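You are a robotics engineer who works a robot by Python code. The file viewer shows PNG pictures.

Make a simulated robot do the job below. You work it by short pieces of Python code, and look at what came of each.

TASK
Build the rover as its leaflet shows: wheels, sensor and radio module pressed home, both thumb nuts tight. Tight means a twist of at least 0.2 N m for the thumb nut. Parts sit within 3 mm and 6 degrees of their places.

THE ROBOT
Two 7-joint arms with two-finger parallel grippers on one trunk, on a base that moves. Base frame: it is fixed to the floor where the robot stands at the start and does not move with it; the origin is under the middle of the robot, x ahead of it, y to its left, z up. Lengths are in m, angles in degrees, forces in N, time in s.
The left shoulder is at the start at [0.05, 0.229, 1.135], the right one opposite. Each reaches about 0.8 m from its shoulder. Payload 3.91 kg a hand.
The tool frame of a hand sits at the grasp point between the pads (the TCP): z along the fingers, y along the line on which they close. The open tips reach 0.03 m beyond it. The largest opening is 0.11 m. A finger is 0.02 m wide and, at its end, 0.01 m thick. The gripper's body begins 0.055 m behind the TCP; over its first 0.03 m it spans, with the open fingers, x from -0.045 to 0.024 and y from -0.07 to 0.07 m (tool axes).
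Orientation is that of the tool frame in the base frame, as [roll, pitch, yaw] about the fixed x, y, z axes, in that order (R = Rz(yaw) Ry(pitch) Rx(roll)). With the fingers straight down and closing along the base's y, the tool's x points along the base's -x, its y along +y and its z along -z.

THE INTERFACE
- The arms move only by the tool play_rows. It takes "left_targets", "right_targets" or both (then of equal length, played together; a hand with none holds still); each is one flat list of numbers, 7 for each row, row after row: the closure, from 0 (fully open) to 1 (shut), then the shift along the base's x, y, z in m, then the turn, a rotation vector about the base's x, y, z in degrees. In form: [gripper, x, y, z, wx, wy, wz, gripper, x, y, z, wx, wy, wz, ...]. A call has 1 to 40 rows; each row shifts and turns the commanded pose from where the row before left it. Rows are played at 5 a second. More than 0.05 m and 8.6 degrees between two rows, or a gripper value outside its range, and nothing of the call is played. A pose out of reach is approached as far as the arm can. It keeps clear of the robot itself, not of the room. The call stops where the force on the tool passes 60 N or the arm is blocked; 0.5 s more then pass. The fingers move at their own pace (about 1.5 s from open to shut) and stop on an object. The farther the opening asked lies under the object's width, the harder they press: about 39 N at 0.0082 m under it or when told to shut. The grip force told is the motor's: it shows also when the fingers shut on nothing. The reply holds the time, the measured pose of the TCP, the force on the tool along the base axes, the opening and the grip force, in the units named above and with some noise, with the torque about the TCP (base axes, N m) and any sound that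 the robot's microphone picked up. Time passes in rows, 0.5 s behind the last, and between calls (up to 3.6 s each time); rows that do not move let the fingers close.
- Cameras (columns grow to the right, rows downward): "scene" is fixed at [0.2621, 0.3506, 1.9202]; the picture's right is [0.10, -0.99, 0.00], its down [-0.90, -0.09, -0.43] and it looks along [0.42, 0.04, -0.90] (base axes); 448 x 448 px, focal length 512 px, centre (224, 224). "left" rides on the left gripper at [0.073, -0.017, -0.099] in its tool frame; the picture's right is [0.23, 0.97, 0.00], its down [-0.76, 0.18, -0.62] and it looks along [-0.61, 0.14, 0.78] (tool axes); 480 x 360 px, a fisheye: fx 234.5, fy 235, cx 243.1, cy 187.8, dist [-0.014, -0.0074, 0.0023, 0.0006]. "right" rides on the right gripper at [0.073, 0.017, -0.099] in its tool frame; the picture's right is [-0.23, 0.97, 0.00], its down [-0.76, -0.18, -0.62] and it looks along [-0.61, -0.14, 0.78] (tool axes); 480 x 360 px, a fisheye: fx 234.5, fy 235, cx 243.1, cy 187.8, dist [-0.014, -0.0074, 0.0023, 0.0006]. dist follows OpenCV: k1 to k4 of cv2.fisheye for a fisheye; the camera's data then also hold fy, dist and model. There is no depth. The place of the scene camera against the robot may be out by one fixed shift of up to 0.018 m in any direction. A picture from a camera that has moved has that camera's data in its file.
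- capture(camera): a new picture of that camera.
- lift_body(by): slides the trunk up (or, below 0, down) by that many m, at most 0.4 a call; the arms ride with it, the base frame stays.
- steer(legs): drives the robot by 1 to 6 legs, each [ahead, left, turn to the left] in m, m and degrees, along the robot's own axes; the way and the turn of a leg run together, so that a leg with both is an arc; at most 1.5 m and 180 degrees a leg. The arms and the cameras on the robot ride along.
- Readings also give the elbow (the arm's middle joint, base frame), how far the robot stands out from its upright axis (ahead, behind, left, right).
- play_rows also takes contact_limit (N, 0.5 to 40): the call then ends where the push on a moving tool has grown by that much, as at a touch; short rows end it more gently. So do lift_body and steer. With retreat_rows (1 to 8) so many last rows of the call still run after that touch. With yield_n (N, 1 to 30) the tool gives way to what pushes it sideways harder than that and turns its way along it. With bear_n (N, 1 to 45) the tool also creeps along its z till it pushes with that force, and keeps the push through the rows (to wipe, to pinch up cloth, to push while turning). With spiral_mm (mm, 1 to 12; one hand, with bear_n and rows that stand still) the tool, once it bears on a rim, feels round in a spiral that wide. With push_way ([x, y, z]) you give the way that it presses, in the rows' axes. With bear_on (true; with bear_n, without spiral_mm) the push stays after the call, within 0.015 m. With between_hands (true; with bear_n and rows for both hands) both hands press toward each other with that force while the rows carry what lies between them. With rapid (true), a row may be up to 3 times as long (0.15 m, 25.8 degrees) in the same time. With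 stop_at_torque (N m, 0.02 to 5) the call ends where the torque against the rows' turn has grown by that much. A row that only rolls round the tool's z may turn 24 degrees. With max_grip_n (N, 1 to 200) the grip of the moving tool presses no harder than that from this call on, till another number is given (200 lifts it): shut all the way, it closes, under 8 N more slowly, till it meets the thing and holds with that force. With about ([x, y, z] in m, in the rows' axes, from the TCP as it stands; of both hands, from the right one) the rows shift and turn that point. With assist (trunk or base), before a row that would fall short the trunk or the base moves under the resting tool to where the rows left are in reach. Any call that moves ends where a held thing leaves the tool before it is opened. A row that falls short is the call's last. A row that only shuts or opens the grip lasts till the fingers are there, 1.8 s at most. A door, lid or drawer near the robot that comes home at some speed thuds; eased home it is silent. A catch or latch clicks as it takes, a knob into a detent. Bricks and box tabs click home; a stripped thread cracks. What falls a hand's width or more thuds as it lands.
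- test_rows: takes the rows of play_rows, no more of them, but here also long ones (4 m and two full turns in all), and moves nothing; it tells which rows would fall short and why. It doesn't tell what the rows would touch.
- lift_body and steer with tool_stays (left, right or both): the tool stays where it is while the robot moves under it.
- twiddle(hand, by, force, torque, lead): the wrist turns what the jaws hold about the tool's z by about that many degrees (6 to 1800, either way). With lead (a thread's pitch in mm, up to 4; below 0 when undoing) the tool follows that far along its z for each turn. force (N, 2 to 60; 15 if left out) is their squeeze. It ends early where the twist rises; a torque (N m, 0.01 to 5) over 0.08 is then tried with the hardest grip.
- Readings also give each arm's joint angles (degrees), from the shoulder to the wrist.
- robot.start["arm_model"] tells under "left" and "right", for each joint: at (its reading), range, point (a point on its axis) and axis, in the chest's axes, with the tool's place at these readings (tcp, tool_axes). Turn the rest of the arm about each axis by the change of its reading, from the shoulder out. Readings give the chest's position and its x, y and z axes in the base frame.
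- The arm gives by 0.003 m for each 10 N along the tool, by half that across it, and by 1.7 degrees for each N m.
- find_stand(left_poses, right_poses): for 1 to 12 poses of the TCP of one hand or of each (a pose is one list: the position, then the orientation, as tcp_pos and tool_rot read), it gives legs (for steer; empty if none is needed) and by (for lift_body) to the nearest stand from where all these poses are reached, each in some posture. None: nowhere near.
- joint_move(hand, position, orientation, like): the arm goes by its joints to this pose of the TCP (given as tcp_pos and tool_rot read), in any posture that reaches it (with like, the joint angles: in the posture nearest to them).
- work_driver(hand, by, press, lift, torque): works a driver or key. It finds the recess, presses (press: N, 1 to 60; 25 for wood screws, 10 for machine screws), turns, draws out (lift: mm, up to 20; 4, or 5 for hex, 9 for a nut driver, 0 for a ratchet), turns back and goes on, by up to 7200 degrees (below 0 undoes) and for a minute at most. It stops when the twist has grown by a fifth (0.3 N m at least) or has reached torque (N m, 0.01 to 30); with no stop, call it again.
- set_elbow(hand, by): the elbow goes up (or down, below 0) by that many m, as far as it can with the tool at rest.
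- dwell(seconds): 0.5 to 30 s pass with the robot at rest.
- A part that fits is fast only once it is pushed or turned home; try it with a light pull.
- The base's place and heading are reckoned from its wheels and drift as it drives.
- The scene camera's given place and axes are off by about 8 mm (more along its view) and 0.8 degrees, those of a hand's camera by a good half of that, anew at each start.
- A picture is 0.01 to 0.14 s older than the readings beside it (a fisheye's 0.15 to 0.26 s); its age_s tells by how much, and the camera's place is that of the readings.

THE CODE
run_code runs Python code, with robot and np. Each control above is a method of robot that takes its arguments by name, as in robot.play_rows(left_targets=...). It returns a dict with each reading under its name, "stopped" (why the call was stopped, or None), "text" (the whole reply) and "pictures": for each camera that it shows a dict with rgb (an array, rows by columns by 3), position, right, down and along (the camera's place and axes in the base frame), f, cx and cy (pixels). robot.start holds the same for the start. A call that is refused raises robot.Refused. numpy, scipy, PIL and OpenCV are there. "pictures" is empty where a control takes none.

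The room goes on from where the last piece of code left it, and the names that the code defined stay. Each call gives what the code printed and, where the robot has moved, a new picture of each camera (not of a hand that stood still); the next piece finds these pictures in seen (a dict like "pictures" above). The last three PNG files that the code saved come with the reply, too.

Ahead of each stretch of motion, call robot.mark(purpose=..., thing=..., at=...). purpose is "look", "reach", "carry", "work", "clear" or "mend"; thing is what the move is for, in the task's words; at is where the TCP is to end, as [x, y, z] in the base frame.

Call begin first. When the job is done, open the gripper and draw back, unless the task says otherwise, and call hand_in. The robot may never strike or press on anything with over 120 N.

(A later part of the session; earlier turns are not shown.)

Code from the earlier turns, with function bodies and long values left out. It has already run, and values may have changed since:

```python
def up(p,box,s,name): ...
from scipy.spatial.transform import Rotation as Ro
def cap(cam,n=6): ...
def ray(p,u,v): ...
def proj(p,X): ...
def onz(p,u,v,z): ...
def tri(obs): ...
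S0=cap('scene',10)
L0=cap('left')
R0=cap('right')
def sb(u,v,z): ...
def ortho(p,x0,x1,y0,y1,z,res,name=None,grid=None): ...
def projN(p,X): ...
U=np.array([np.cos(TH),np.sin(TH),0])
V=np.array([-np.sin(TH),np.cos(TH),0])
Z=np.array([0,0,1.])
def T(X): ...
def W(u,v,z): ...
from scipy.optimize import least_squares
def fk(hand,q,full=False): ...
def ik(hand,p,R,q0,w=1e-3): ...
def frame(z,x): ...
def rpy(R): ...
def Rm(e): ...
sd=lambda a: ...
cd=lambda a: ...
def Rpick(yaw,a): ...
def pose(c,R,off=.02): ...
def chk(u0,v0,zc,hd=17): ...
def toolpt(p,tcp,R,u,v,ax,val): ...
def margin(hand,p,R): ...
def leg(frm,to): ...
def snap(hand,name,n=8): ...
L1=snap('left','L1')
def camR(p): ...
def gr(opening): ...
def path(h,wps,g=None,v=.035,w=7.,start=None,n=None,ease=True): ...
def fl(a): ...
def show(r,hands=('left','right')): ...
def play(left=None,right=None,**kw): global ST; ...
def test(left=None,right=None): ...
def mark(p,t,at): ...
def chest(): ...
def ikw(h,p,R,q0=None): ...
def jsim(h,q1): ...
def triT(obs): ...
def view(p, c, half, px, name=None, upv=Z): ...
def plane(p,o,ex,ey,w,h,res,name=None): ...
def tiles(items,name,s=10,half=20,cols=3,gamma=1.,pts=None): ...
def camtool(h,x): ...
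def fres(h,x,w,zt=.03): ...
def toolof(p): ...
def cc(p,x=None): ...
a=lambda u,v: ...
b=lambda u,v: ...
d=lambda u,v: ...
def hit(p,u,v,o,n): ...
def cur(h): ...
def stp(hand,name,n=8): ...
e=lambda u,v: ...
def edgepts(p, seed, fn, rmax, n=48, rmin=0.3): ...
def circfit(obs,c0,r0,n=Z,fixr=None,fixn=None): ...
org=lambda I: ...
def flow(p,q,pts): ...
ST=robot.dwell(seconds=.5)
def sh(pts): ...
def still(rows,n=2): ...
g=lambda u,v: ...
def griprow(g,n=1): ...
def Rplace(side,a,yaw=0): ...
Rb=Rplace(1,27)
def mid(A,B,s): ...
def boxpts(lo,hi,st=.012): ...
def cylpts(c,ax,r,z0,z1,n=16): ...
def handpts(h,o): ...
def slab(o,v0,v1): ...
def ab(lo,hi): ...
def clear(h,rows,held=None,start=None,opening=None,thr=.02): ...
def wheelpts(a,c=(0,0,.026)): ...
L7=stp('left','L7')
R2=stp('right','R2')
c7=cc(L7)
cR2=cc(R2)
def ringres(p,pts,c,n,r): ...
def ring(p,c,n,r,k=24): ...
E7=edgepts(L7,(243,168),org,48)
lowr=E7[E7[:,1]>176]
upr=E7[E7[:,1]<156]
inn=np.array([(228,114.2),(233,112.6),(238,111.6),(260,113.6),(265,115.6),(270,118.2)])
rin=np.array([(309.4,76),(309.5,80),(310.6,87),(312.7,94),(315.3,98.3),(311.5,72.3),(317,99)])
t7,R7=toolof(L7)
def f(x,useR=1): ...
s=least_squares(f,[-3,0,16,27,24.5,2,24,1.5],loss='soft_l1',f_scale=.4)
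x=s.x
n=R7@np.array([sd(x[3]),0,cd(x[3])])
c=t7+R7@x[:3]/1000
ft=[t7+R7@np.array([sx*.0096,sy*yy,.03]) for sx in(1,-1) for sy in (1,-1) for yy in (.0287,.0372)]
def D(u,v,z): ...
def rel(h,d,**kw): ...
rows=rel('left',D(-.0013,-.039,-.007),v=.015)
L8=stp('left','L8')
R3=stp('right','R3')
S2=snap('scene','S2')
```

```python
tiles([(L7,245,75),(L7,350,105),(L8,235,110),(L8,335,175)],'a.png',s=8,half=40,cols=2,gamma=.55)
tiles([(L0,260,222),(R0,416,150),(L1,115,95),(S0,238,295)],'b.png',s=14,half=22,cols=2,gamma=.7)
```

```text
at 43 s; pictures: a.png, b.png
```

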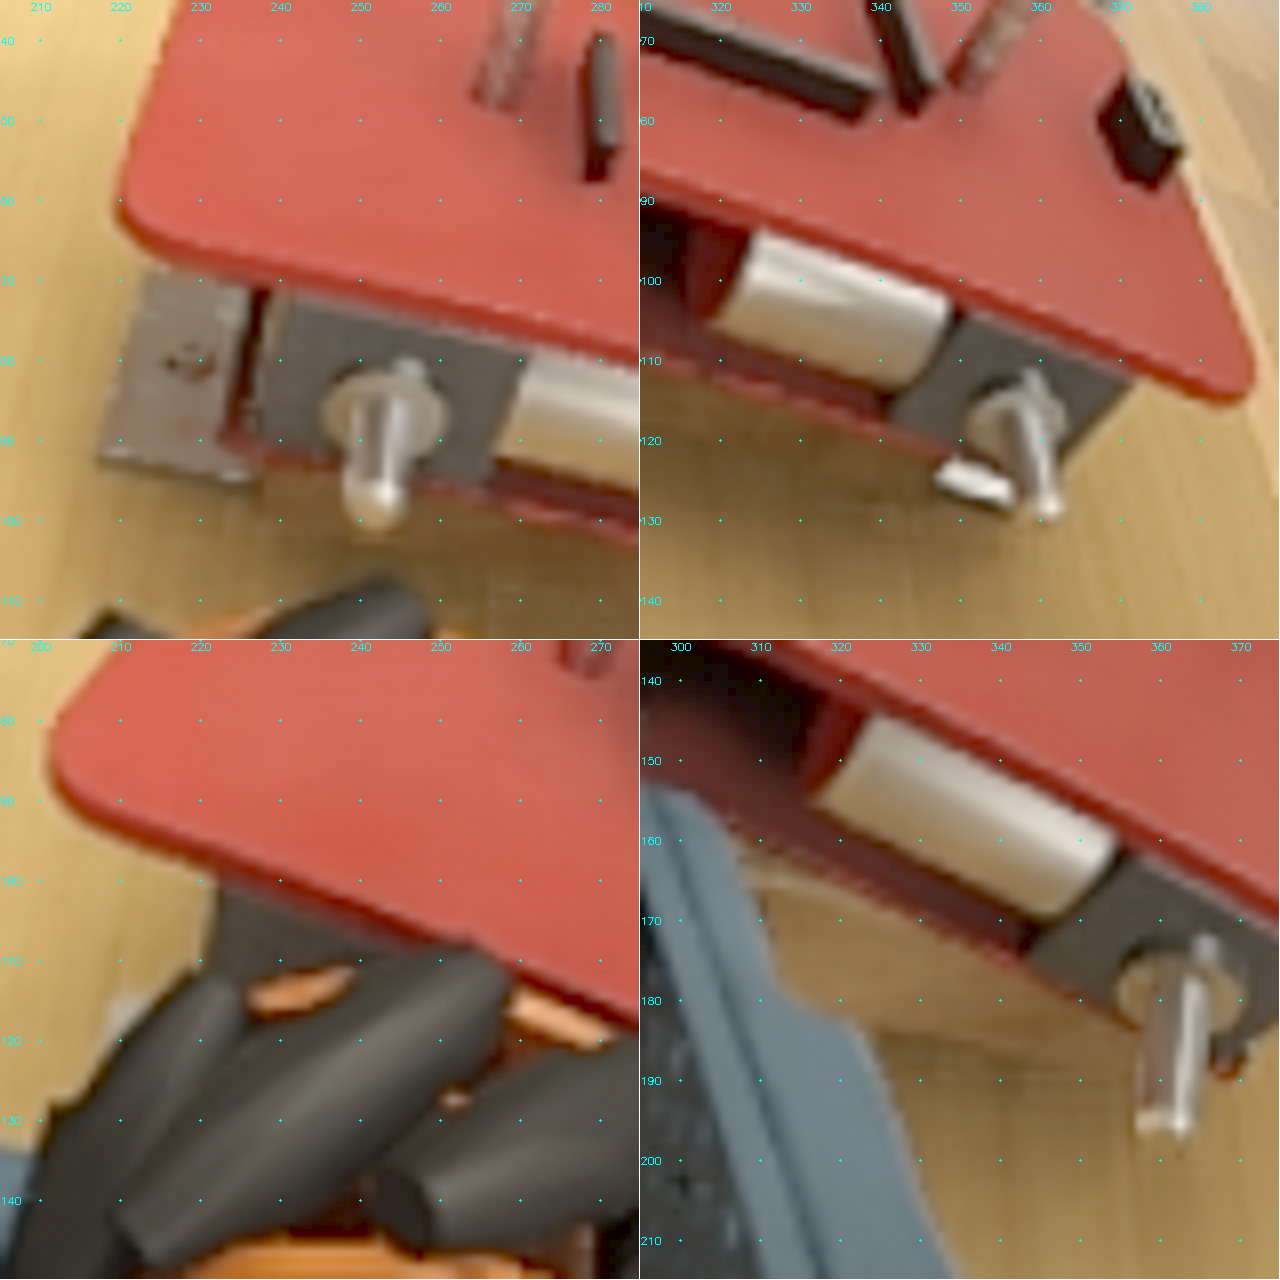

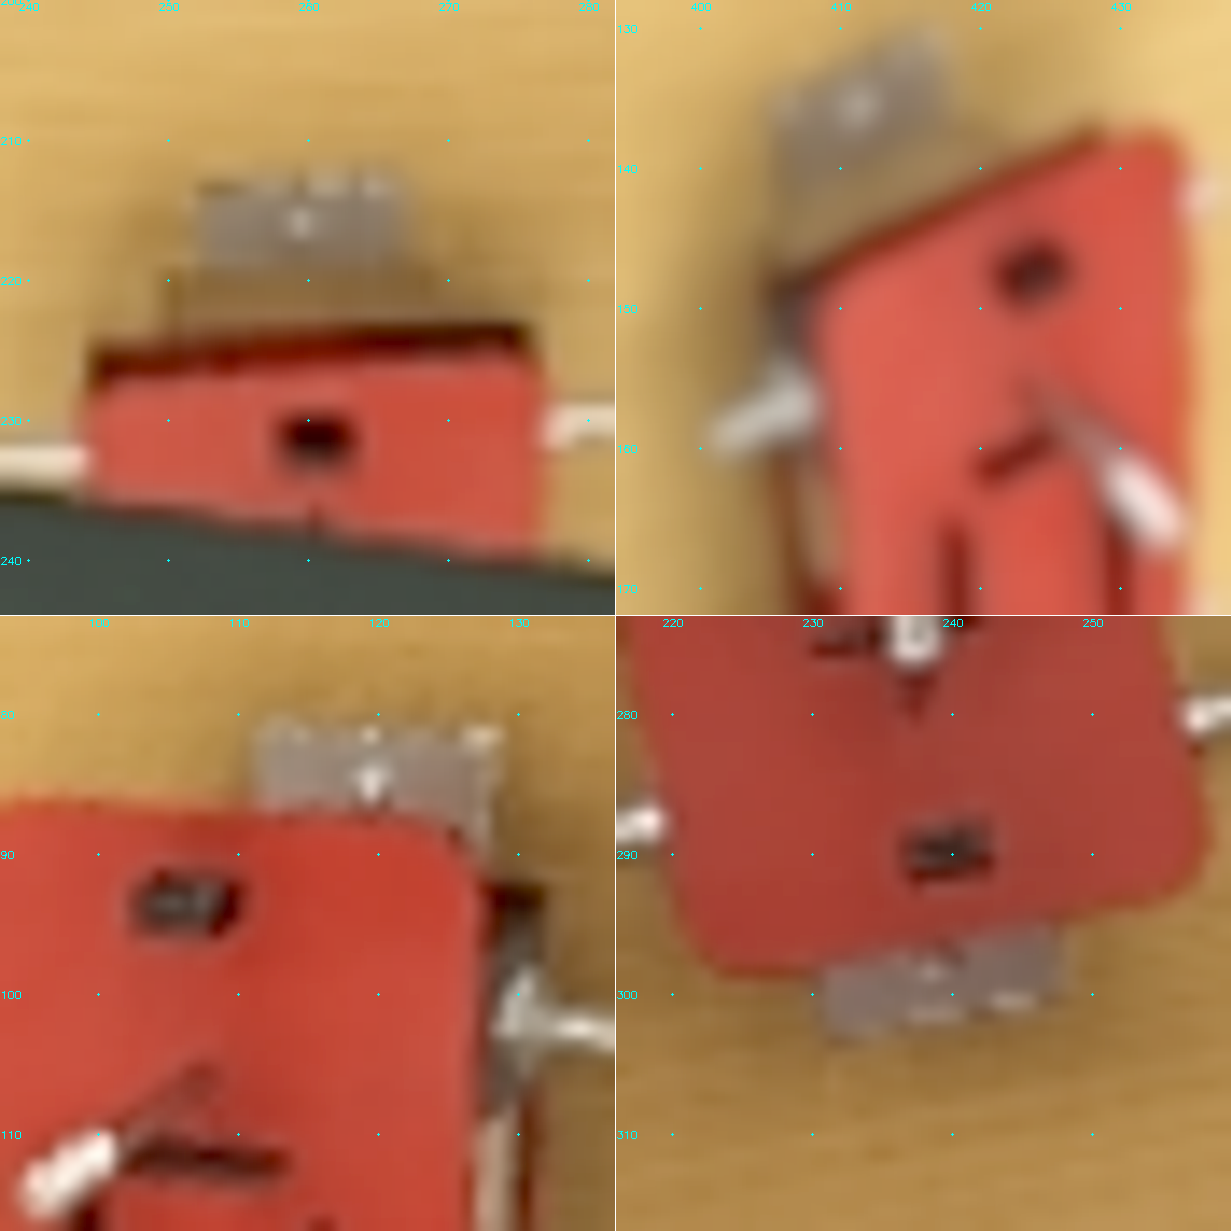

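```python
cR3=cc(R3); c8=cc(L8)
NL=T(onz(cR3,273,40.1,.8365));NR=T(onz(cR3,197.6,40.1,.8365));FR=T(onz(cR3,199.6,96.9,.8365));print(NL,NR,FR)
print(triT([(cR3,273,40.1),(c8,360.2,196.5)]),triT([(cR3,234,44.7),(c8,140+1180/4.5,378/4.5)]),triT([(cR3,233,102.8),(c8,140+653/4.5,100/4.5)]))
cen=(NL+FR)/2; yaw=np.degrees(np.arctan2(*(FR-NR)[[1,0]])); print(cen,yaw,np.degrees(np.arctan2(-(NL-NR)[0],(NL-NR)[1])))
o=[T(onz(cR2,*x,.8365)) for x in [(275.5,31),(202.4,47.8),(218.6,101.7),(287,87.3)]]; print(o,np.mean(o,0))
print('deck edges',[T(onz(cR2,*x,.851)) for x in [(219.5,70),(272,65),(235,21.3),(255,114)]])
print('stud base',triT([(cR2,239.3,43.9),(c7,350.7,74.5)]),T(onz(c7,267.2,46.5,.851)))
print('plate',[T(onz(c7,*x,.802)) for x in [(217,92.5),(237.5,95),(228.8,80.3),(347,123.5),(356.5,126)]],'block foot',[T(onz(c8,*x,.80)) for x in [(325,184),(345,187.5)]])
print(ST['right_joint angles'])
```

```text
[-0.0328  0.0418  0.8365] [-0.0622 -0.0753  0.8365] [ 0.0357 -0.1008  0.8365]
(array([-0.0325,  0.0413,  0.8372]), [array([-0.2,  0.2]), array([0.4, 0.6])]) (array([-0.041 , -0.0178,  0.8977]), [array([-0.,  0.]), array([0.1, 0.1])]) (array([ 0.0434, -0.0403,  0.8966]), [array([ 0., -0.]), array([-0.1, -0.1])])
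[ 0.0015 -0.0295  0.8365] -14.631135810500492 -14.118735916218109
[array([-0.0475,  0.0487,  0.8365]), array([-0.0468, -0.0714,  0.8365]), array([ 0.0532, -0.0712,  0.8365]), array([0.0529, 0.0494, 0.8365])] [ 0.0029 -0.0111  0.8365]
deck edges [array([-0.0036, -0.0526,  0.851 ]), array([0.0068, 0.0303, 0.851 ]), array([-0.0762, -0.0096,  0.851 ]), array([ 0.0854, -0.0142,  0.851 ])]
stud base (array([-0.0397, -0.011 ,  0.8525]), [array([ 0.4, -1. ]), array([-1.4, -1.1])]) [ 0.0452 -0.0125  0.851 ]
plate [array([0.081 , 0.0127, 0.802 ]), array([0.0609, 0.0106, 0.802 ]), array([ 0.0724, -0.0094,  0.802 ]), array([-0.0625,  0.0087,  0.802 ]), array([-0.0762,  0.0073,  0.802 ])] block foot [array([-0.0251,  0.0158,  0.8   ]), array([-0.0461,  0.0152,  0.8   ])]
[103.8, 16.5, -72.8, 90.8, -75.6, 110.4, -101.1]
at 43 s; pictures: none, as the robot has not moved
```

```python
def pad(a,b):
    n=max(len(a),len(b)); return still(a,n-len(a)),still(b,n-len(b))
def Rz(a): return Ro.from_euler('z',a,degrees=True).as_matrix()
Rh=Rpick(-14.4,10); cen=W(.0015,-.0295,0); ph=cen+Rz(-14.4)@U*-.006+Z*.832-Rh[:,2]*.03
rl=path('left',[(W(.0523,.103,.8439),Rb)],v=.012)
rr=path('right',[(ph+Z*.08,Rh),(ph,Rh)],g=0,v=.03)
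rl,rr=pad(rl,still(rr)); test(left=rl,right=rr); clear('right',rr)
mark('mend','rover chassis',ph)
play(left=rl,right=rr)
R4=stp('right','R4'); L9=stp('left','L9'); print(T(ph))
up(R4,(0,0,480,360),2.5,'a.png'); up(L9,(140,0,440,240),4,'b.png')
```

```text
every row is in reach
14 rows {('chassis', 'finger'): (-0.0112, 10), ('studs', 'body'): (0.0175, 11)}
t 46.0 stopped: None
  > left joints allow a turn about the tool's z of: [100.0, -310.0]
  > right joints allow a turn about the tool's z of: [260.0, -100.0]
  left uvz [0.0512 0.0992 0.8444] rot [178.7, -63.6, -72.1] F [ 0.3  0.  -1. ] Q [-0.01 -0.02  0.  ] open 0.0573 grip 38.6 
    q [53.8, 48.1, -77.1, 91.8, -48.2, 45.5, -82.5] elb [-0.17  0.46  1.01]
  right uvz [-0.0113 -0.0267  0.8602] rot [-180.0, 10.2, -177.2] F [-0.1 -0.4  0.1] Q [ 0.01 -0.02  0.06] open 0.1099 grip 0.1 
    q [86.8, 21.0, -103.2, 111.4, -108.1, 80.8, -72.3] elb [-0.05 -0.31  1.11]
R4 tool by camera [-0.0105 -0.0268  0.8617] [ 179.99   10.15 -177.34] diff [-1.1  0.  -1.3]
L9 tool by camera [0.0501 0.0991 0.8434] [178.5  -63.52 -71.98] diff [-0.9  1.1  0.5]
[-0.0094 -0.0267  0.8615]
at 46 s; pictures: scene, right, left, a.png, b.png
```

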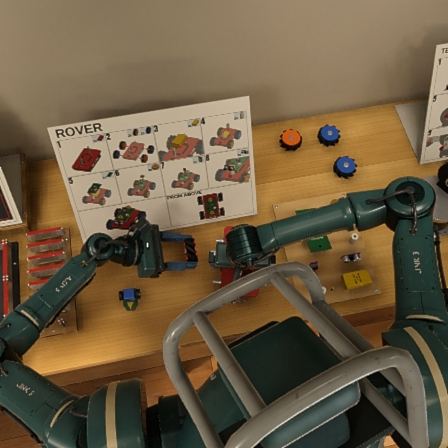

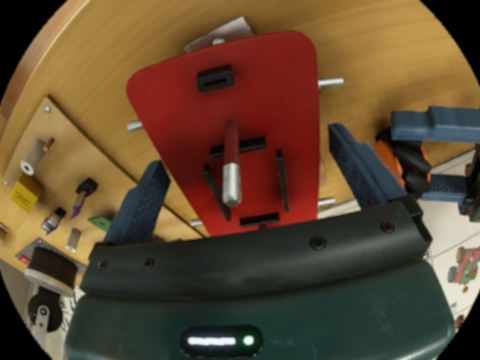

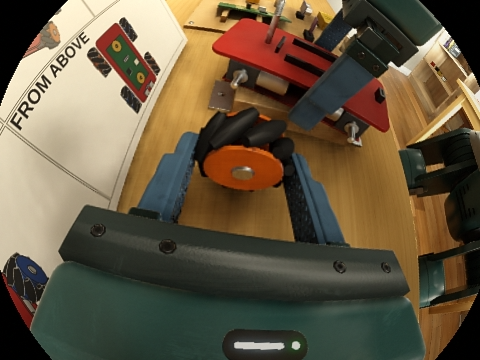

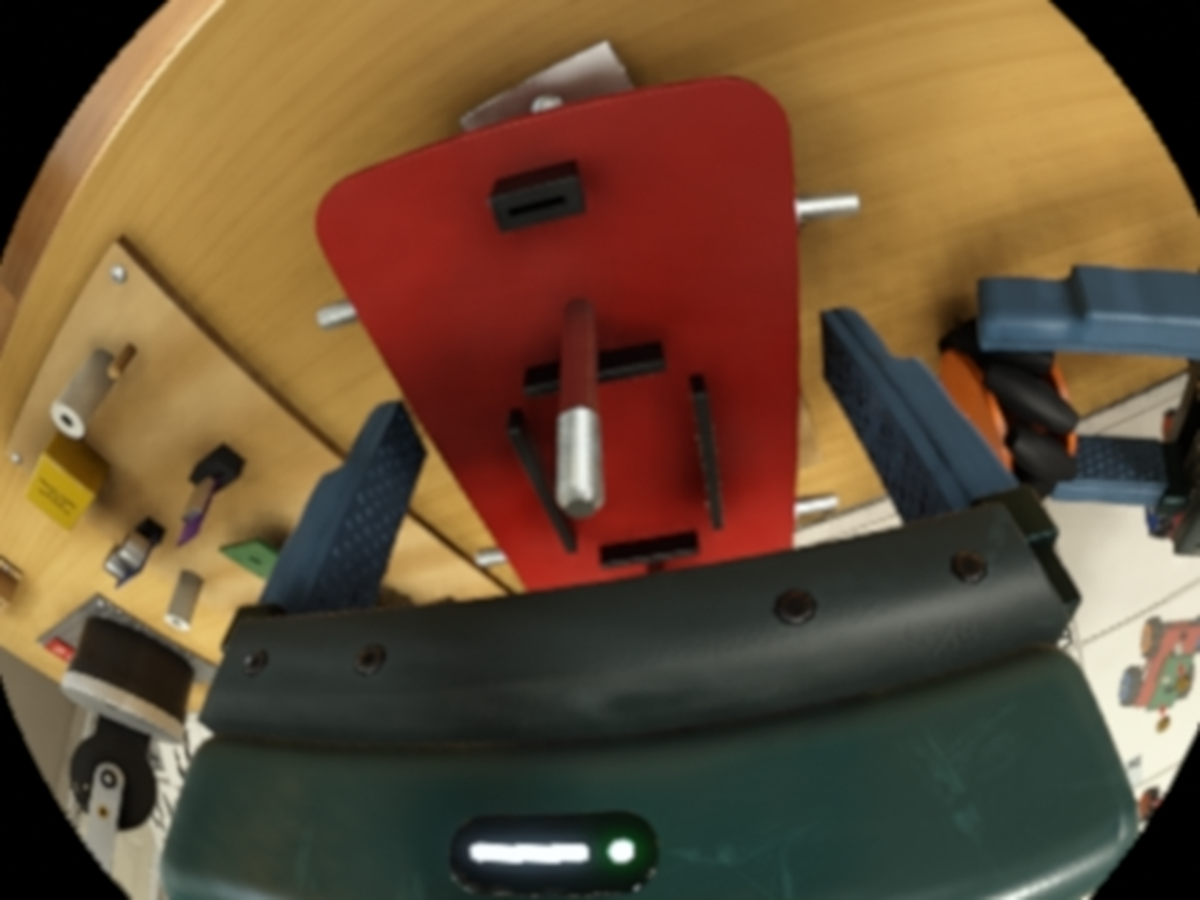

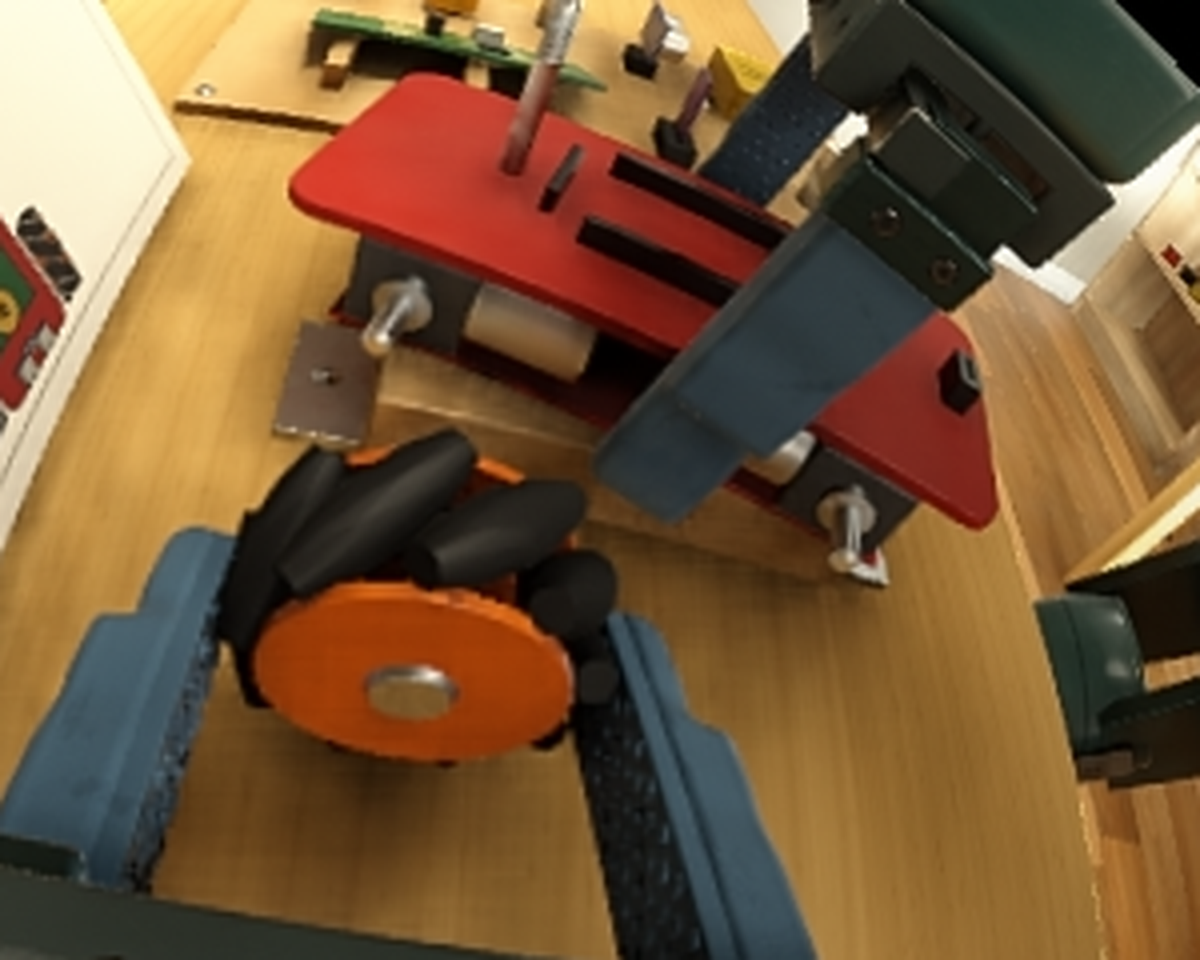

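```python
t,R=cur('right'); c1=W(.003,-.011,0)
rr=np.vstack([griprow(1,1),path('right',[(c1+Rz(14.4)@(t-cen),Rz(14.4)@R)],g=1,v=.008,w=4)])
rl=path('left',[(W(.0523,.099,.8439),Rb)])
rl,rr=pad(rl,still(rr))
mark('mend','rover chassis',c1+Rz(14.4)@(t-cen))
play(left=rl,right=rr)
R5=stp('right','R5'); L10=stp('left','L10')
up(R5,(100,0,480,260),3.2,'a.png'); up(L10,(140,0,440,240),4,'b.png')
```

```text
t 47.9 stopped: None
  > left joints allow a turn about the tool's z of: [100.0, -310.0]
  > right joints allow a turn about the tool's z of: [280.0, -90.0]
  left uvz [0.0527 0.0996 0.8446] rot [179.6, -63.0, -72.6] F [-0.7  0.9 -0.9] Q [ 0.02 -0.02  0.02] open 0.0573 grip 38.8 
    q [54.3, 48.2, -77.4, 92.1, -49.0, 44.8, -81.7] elb [-0.17  0.46  1.01]
  right uvz [-0.0093 -0.0097  0.8592] rot [-179.9, 10.2, -163.1] F [ 0.8 -1.  -2.6] Q [-0.06 -0.05  0.04] open 0.0838 grip 38.7 
    q [87.2, 19.3, -103.6, 110.2, -108.1, 78.0, -85.6] elb [-0.05 -0.3   1.11]
R5 tool by camera [-0.0083 -0.0098  0.8608] [-179.91   10.18 -163.09] diff [-1.3 -0.2 -1.3]
L10 tool by camera [0.052  0.0992 0.8448] [179.45 -62.91 -72.44] diff [0.3 0.7 0.3]
at 48 s; pictures: scene, right, a.png, b.png
```

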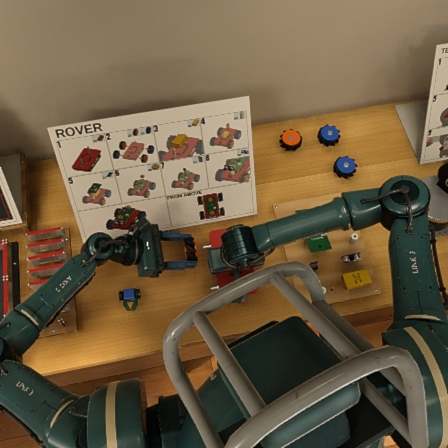

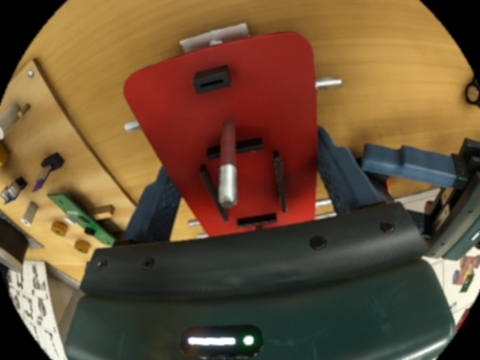

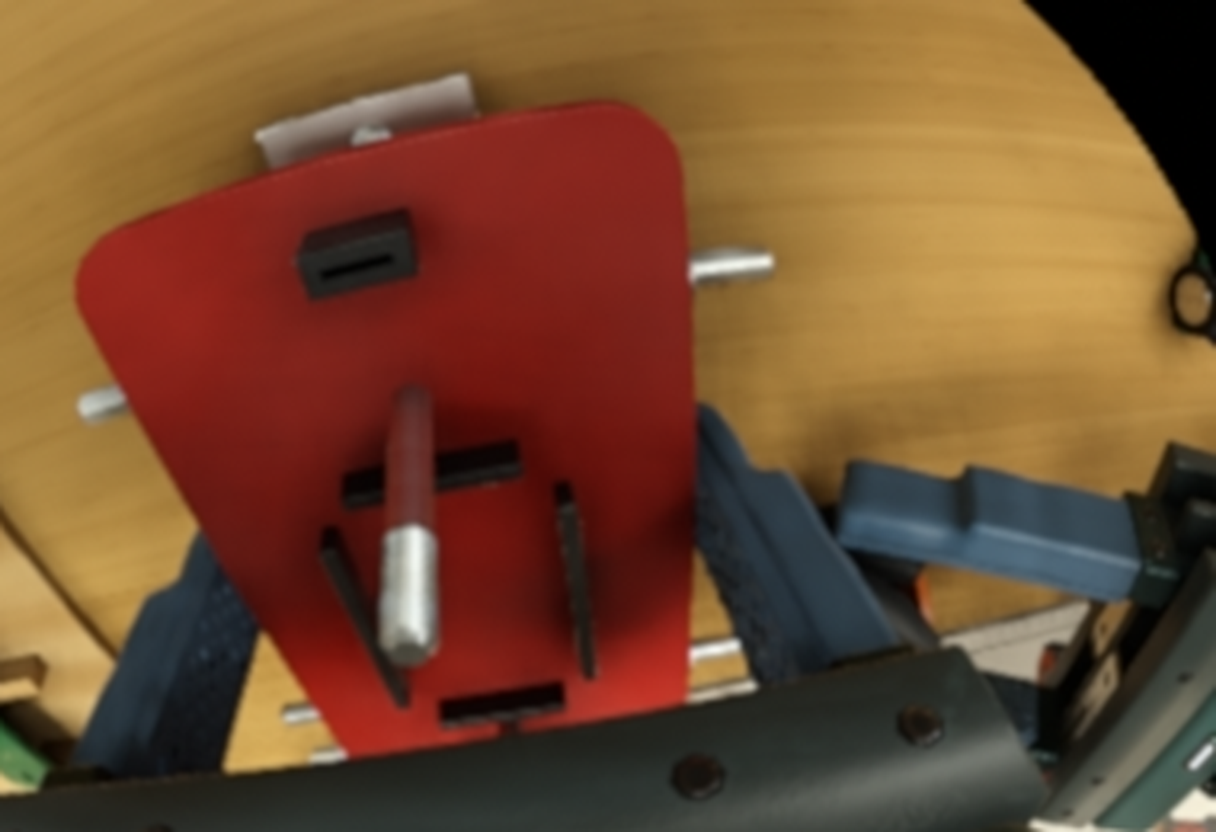

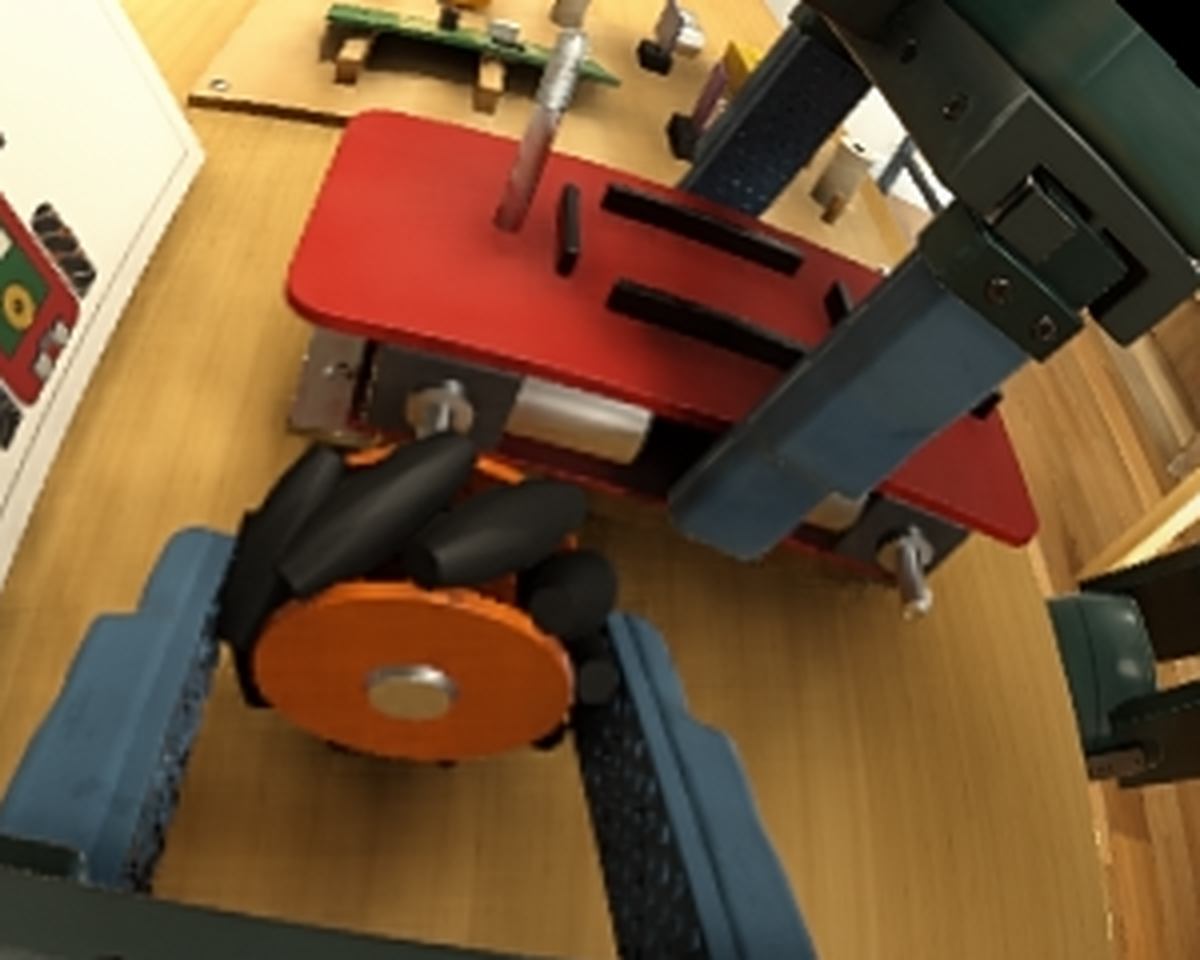

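```python
c10=cc(L10);cR5=cc(R5);c9=cc(L9);cR4=cc(R4)
print('NL',triT([(c10,140+916/4,610/4),(cR5,100+774/3.2,263/3.2)]))
print('NL before',triT([(c9,140+846/4,562/4),(cR4,858/2.5,205/2.5)]),'FL',triT([(c9,140+376/4,347/4),(cR4,836/2.5,501/2.5)]))
print('collar L7',T(hit(c7,253.2,87.3,W(0,.031,0),V)),'collar',T(hit(c10,249.75,103.6,W(0,.031,0),V)),T(onz(c10,249.75,103.6,.8365)))
t,R=toolof(L10); n=R@np.array([sd(26.5),0,cd(26.5)])
for o in ([0,0,.0118],[-.001,0,.0135],[-.0025,0,.0165]): print(T(t+R@o+n*.024),T(t+R@o+n*.04))
t,R=toolof(L9); n=R@np.array([sd(26.5),0,cd(26.5)]); ft=[t+R@np.array([sx*.0096,sy*yy,.03]) for sx in(1,-1) for sy in (1,-1) for yy in (.0287,.0372)]
P_=[np.vstack([projN(cR4,np.array(ft)),ring(cR4,t+R@o+n*w_,n,r_),ring(cR4,t+R@o,n,r_)]) for o,r_,w_ in (([0,0,.0118],.0228,.0253),([-.003,0,.0168],.0238,.0265))]
tiles([(R4,410,158)]*2,'a.png',s=7,half=50,cols=2,gamma=.7,pts=P_)
```

```text
NL (array([-0.0451,  0.0496,  0.8397]), [array([0.3, 0.4]), array([-0.5,  0.5])])
NL before (array([-0.031 ,  0.042 ,  0.8388]), [array([-0.5, -0.8]), array([ 0.6, -1.2])]) FL (array([0.064 , 0.0168, 0.8386]), [array([-0.6, -2.2]), array([ 0.6, -2.1])])
collar L7 [0.0512 0.031  0.8333] collar [0.0524 0.031  0.8366] [0.0524 0.0309 0.8365]
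[0.052  0.0647 0.8391] [0.0521 0.0487 0.839 ]
[0.052  0.0636 0.8375] [0.052  0.0476 0.8373]
[0.052  0.0617 0.8348] [0.052  0.0457 0.8346]
at 48 s; pictures: a.png
```

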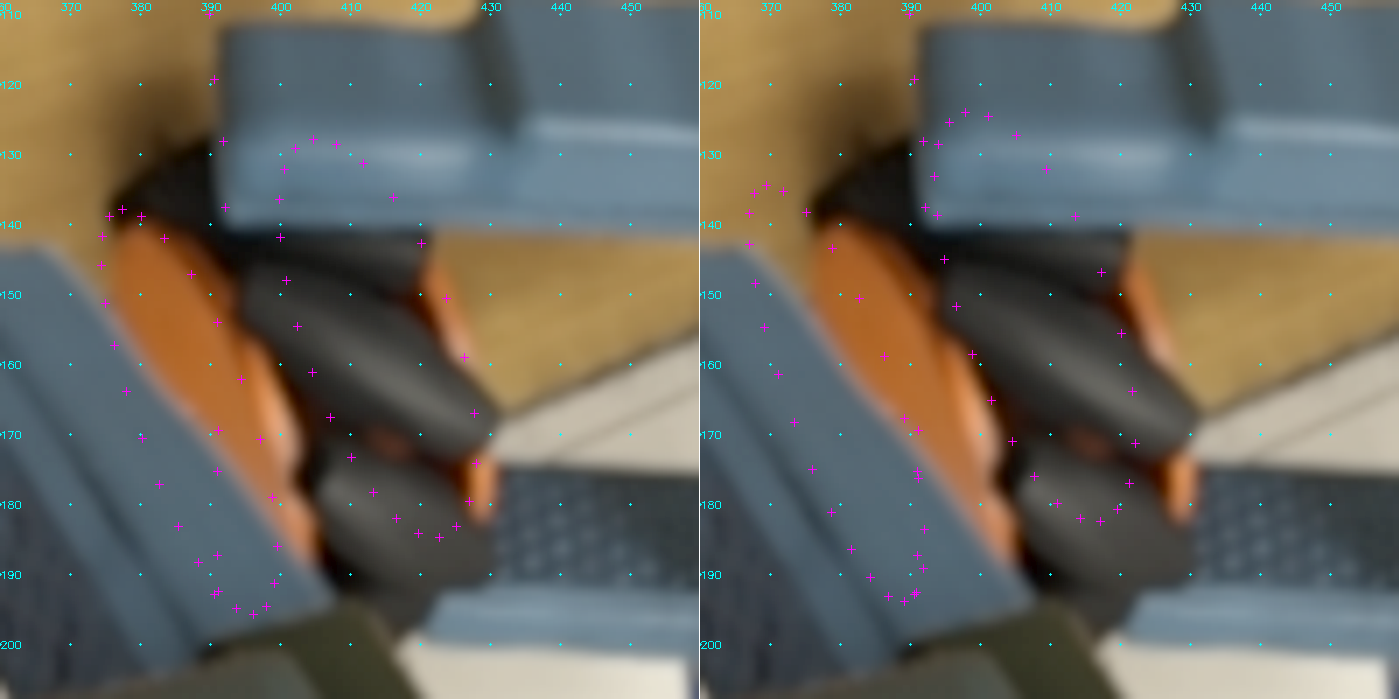

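```python
mark('work','orange wheel',cur('left')[0]-V*.031)
play(left=griprow(1,3),bear_n=25,spiral_mm=3,push_way=fl(-V)); show(ST,['right'])
R6=stp('right','R6'); L11=stp('left','L11')
up(R6,(100,0,480,260),3.2,'a.png'); up(L11,(140,0,440,240),4,'b.png')
```

```text
t 53.9 stopped: stopped in row 3 (left hand): it sank and bears again, or is held from two sides; the commanded pose is now the measured one
  > left joints allow a turn about the tool's z of: [100.0, -310.0]
  > the left tool went since the first touch: [0.0081, -0.0091, -0.0011]
  > heard: snap
  > stopped in row 3 (left hand): it sank and bears again, or is held from two sides; the commanded pose is now the measured one
  left uvz [0.059  0.0586 0.8418] rot [179.6, -63.6, -76.4] F [-0.2  1.2 -0.3] Q [ 0.11 -0.   -0.04] open 0.0573 grip 38.8 
    q [55.5, 40.7, -77.9, 87.4, -50.7, 46.6, -81.0] elb [-0.14  0.43  1.  ]
t 53.9 stopped: stopped in row 3 (left hand): it sank and bears again, or is held from two sides; the commanded pose is now the measured one
  > left joints allow a turn about the tool's z of: [100.0, -310.0]
  > the left tool went since the first touch: [0.0081, -0.0091, -0.0011]
  > heard: snap
  > stopped in row 3 (left hand): it sank and bears again, or is held from two sides; the commanded pose is now the measured one
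  right uvz [-0.0078 -0.0193  0.8603] rot [-179.1, 10.2, -165.9] F [-0.4 -0.7 -0.2] Q [-0.03 -0.13 -0.02] open 0.0838 grip 38.8 
    q [87.4, 20.0, -103.7, 110.4, -107.8, 79.1, -83.3] elb [-0.05 -0.3   1.12]
R6 tool by camera [-0.0068 -0.0186  0.8614] [-179.11   10.23 -165.86] diff [-1.1  0.7 -0.9]
L11 tool by camera [0.0586 0.056  0.8428] [179.6  -63.58 -76.44] diff [2.1 0.2 1.9]
at 54 s; pictures: scene, right, left, a.png, b.png
```

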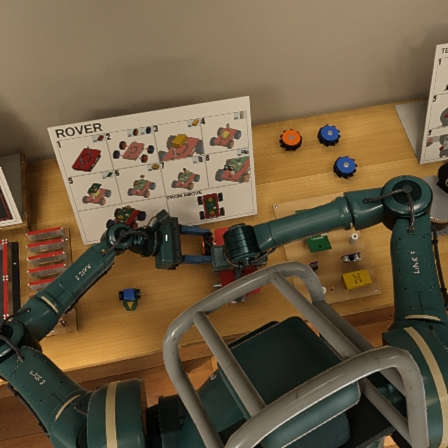

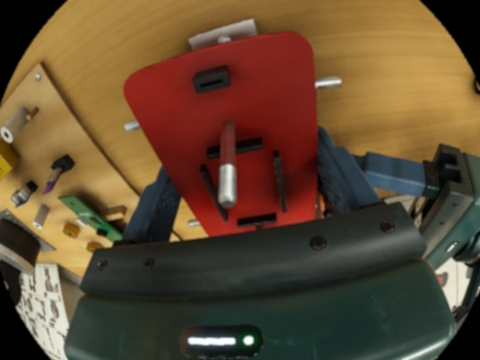

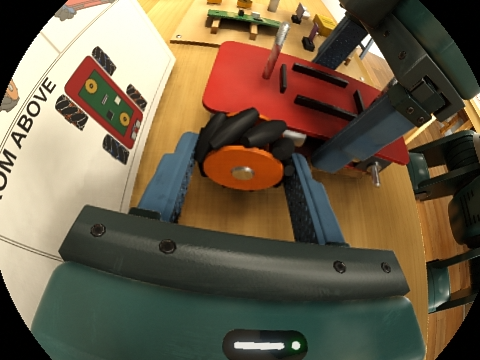

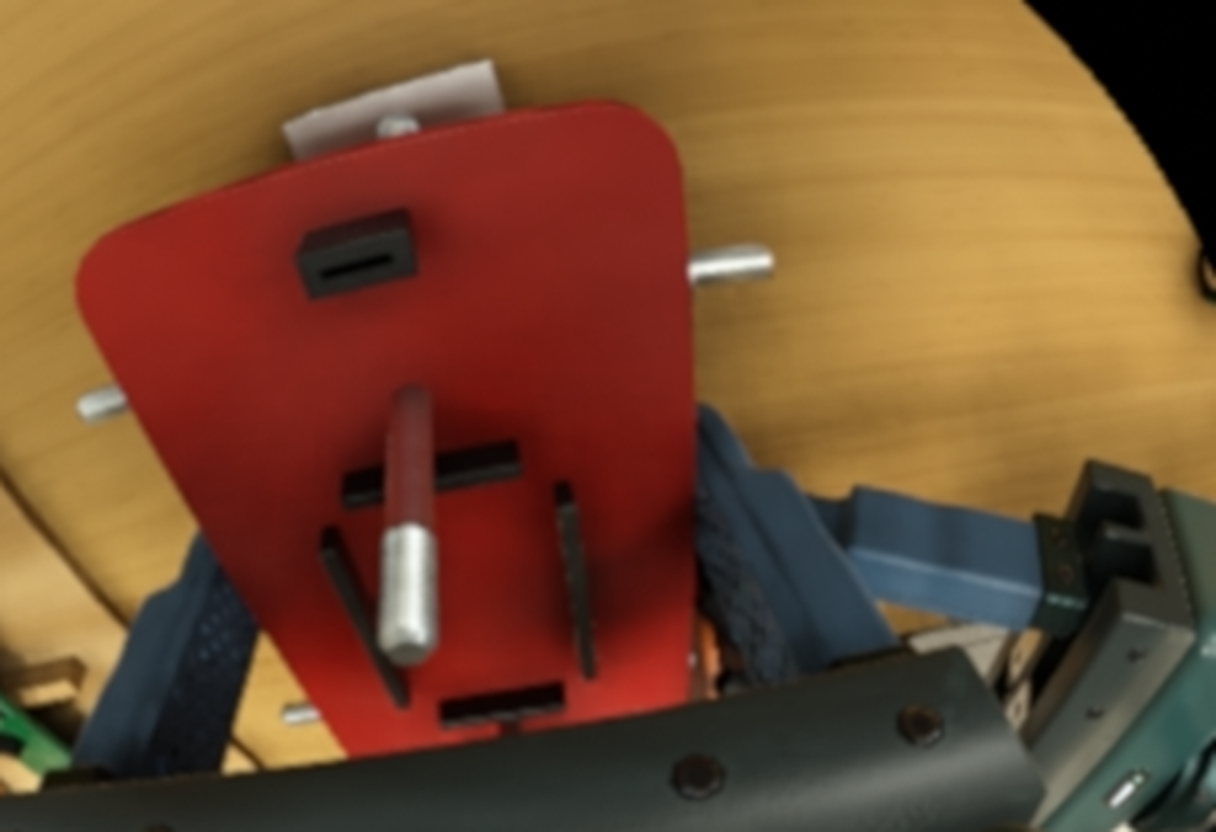

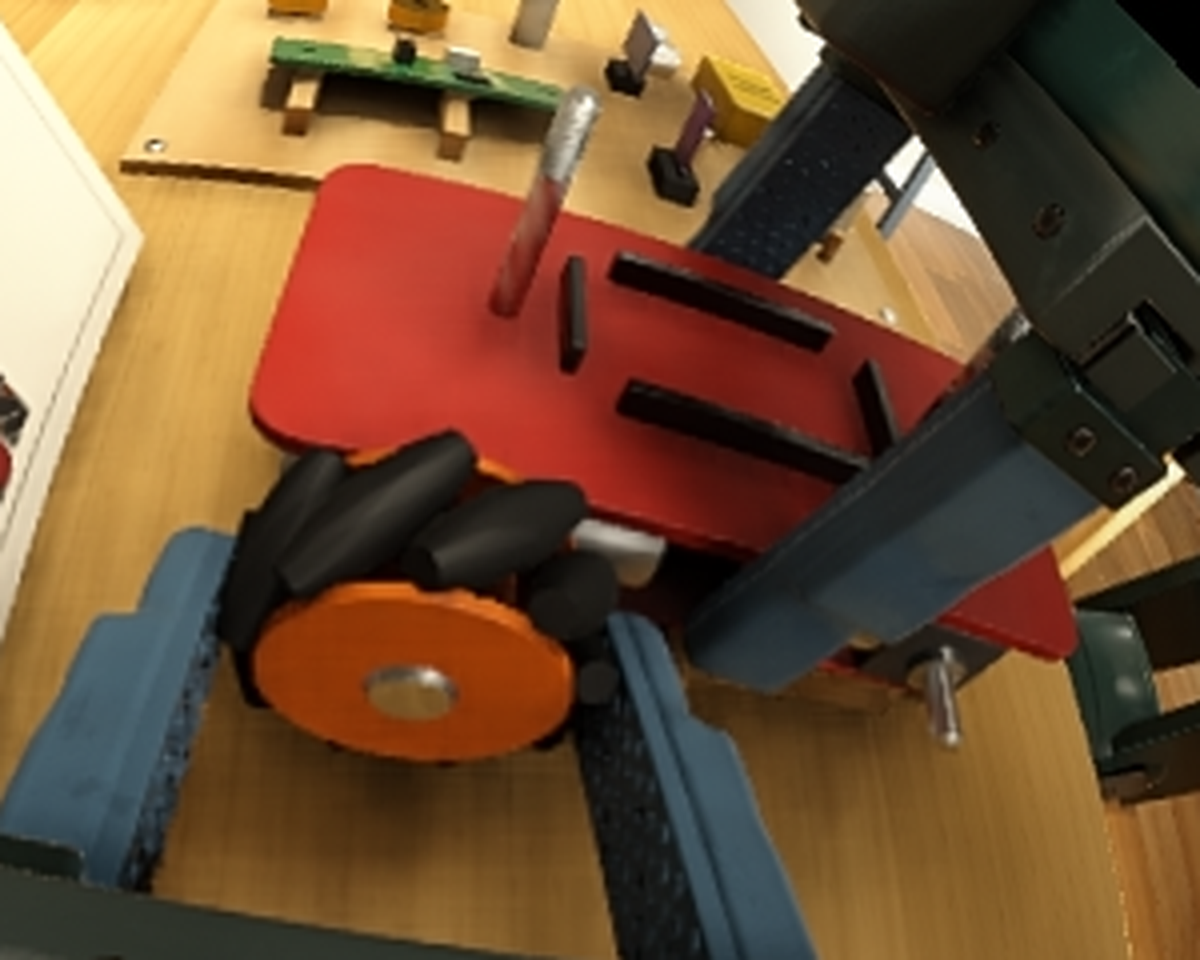

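```python
t,R=cur('left'); ax=Rz(-3)@V
mark('work','orange wheel',t+ax*.004)
play(left=still(np.array([np.r_[1,ax*.002,0,0,0]]*2))); show(ST,['right'])
R7_=stp('right','R7'); L12=stp('left','L12')
print(flow(L11,L12,[(284,80),(378,185),(300,100)]))
```

```text
t 54.7 stopped: None
  > left joints allow a turn about the tool's z of: [100.0, -310.0]
  left uvz [0.0575 0.0581 0.8429] rot [179.5, -63.6, -76.2] F [-0.5 -3.4 -0.4] Q [ 0.17 -0.02  0.16] open 0.0573 grip 39.2 
    q [55.4, 41.0, -77.8, 87.7, -50.7, 46.4, -81.0] elb [-0.15  0.42  1.  ]
t 54.7 stopped: None
  > left joints allow a turn about the tool's z of: [100.0, -310.0]
  right uvz [-0.0074 -0.0175  0.8597] rot [-179.1, 10.3, -165.6] F [-0.2  2.5  0.5] Q [-0.01 -0.02  0.04] open 0.0839 grip 39.4 
    q [87.4, 19.8, -103.7, 110.3, -107.8, 79.1, -83.5] elb [-0.05 -0.31  1.11]
R7 tool by camera [-0.0084 -0.0178  0.8607] [-179.11   10.16 -165.75] diff [ 0.8 -0.4 -1.1]
L12 tool by camera [0.0583 0.0576 0.8422] [179.43 -63.58 -75.91] diff [-0.4 -0.9  0.8]
[[-0.0211  0.0659]
 [-0.1359  0.0027]
 [ 0.0045  0.079 ]]
at 55 s; pictures: scene
```

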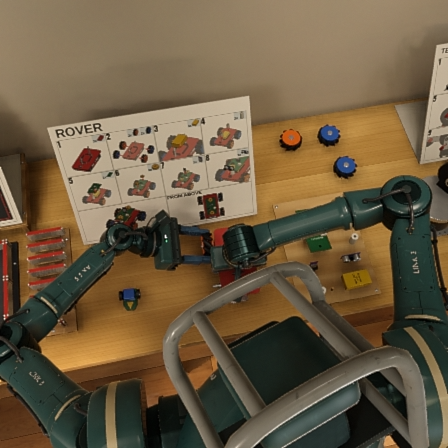

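```python
up(L12,(165,0,385,95),6,'a.png'); up(R2,(75,15,210,175),7,'b.png'); up(L8,(170,0,390,100),6,'c.png')
for n,uv in dict(orange1=(570/3-.5,649/3-.1),blue1=(473/3,660/3),blue2=(393/3,568/3)).items(): print(n,T(onz(cR2,*uv,.828)))
for n,a_ in dict(orange1=(507,137,.83),blue1=(699,115,.83),blue2=(781,273,.83),scrFL=(432,485,.808),scrFR=(768,425,.808)).items(): print(n,T(sb(*a_)))
```

```text
orange1 [ 0.3128 -0.2261  0.828 ]
blue1 [ 0.309  -0.3181  0.828 ]
blue2 [ 0.1981 -0.3388  0.828 ]
orange1 [ 0.3122 -0.2169  0.83  ]
blue1 [ 0.3062 -0.317   0.83  ]
blue2 [ 0.2068 -0.3304  0.83  ]
scrFL [ 0.1359 -0.1366  0.808 ]
scrFR [ 0.136 -0.307  0.808]
at 55 s; pictures: a.png, b.png, c.png
```

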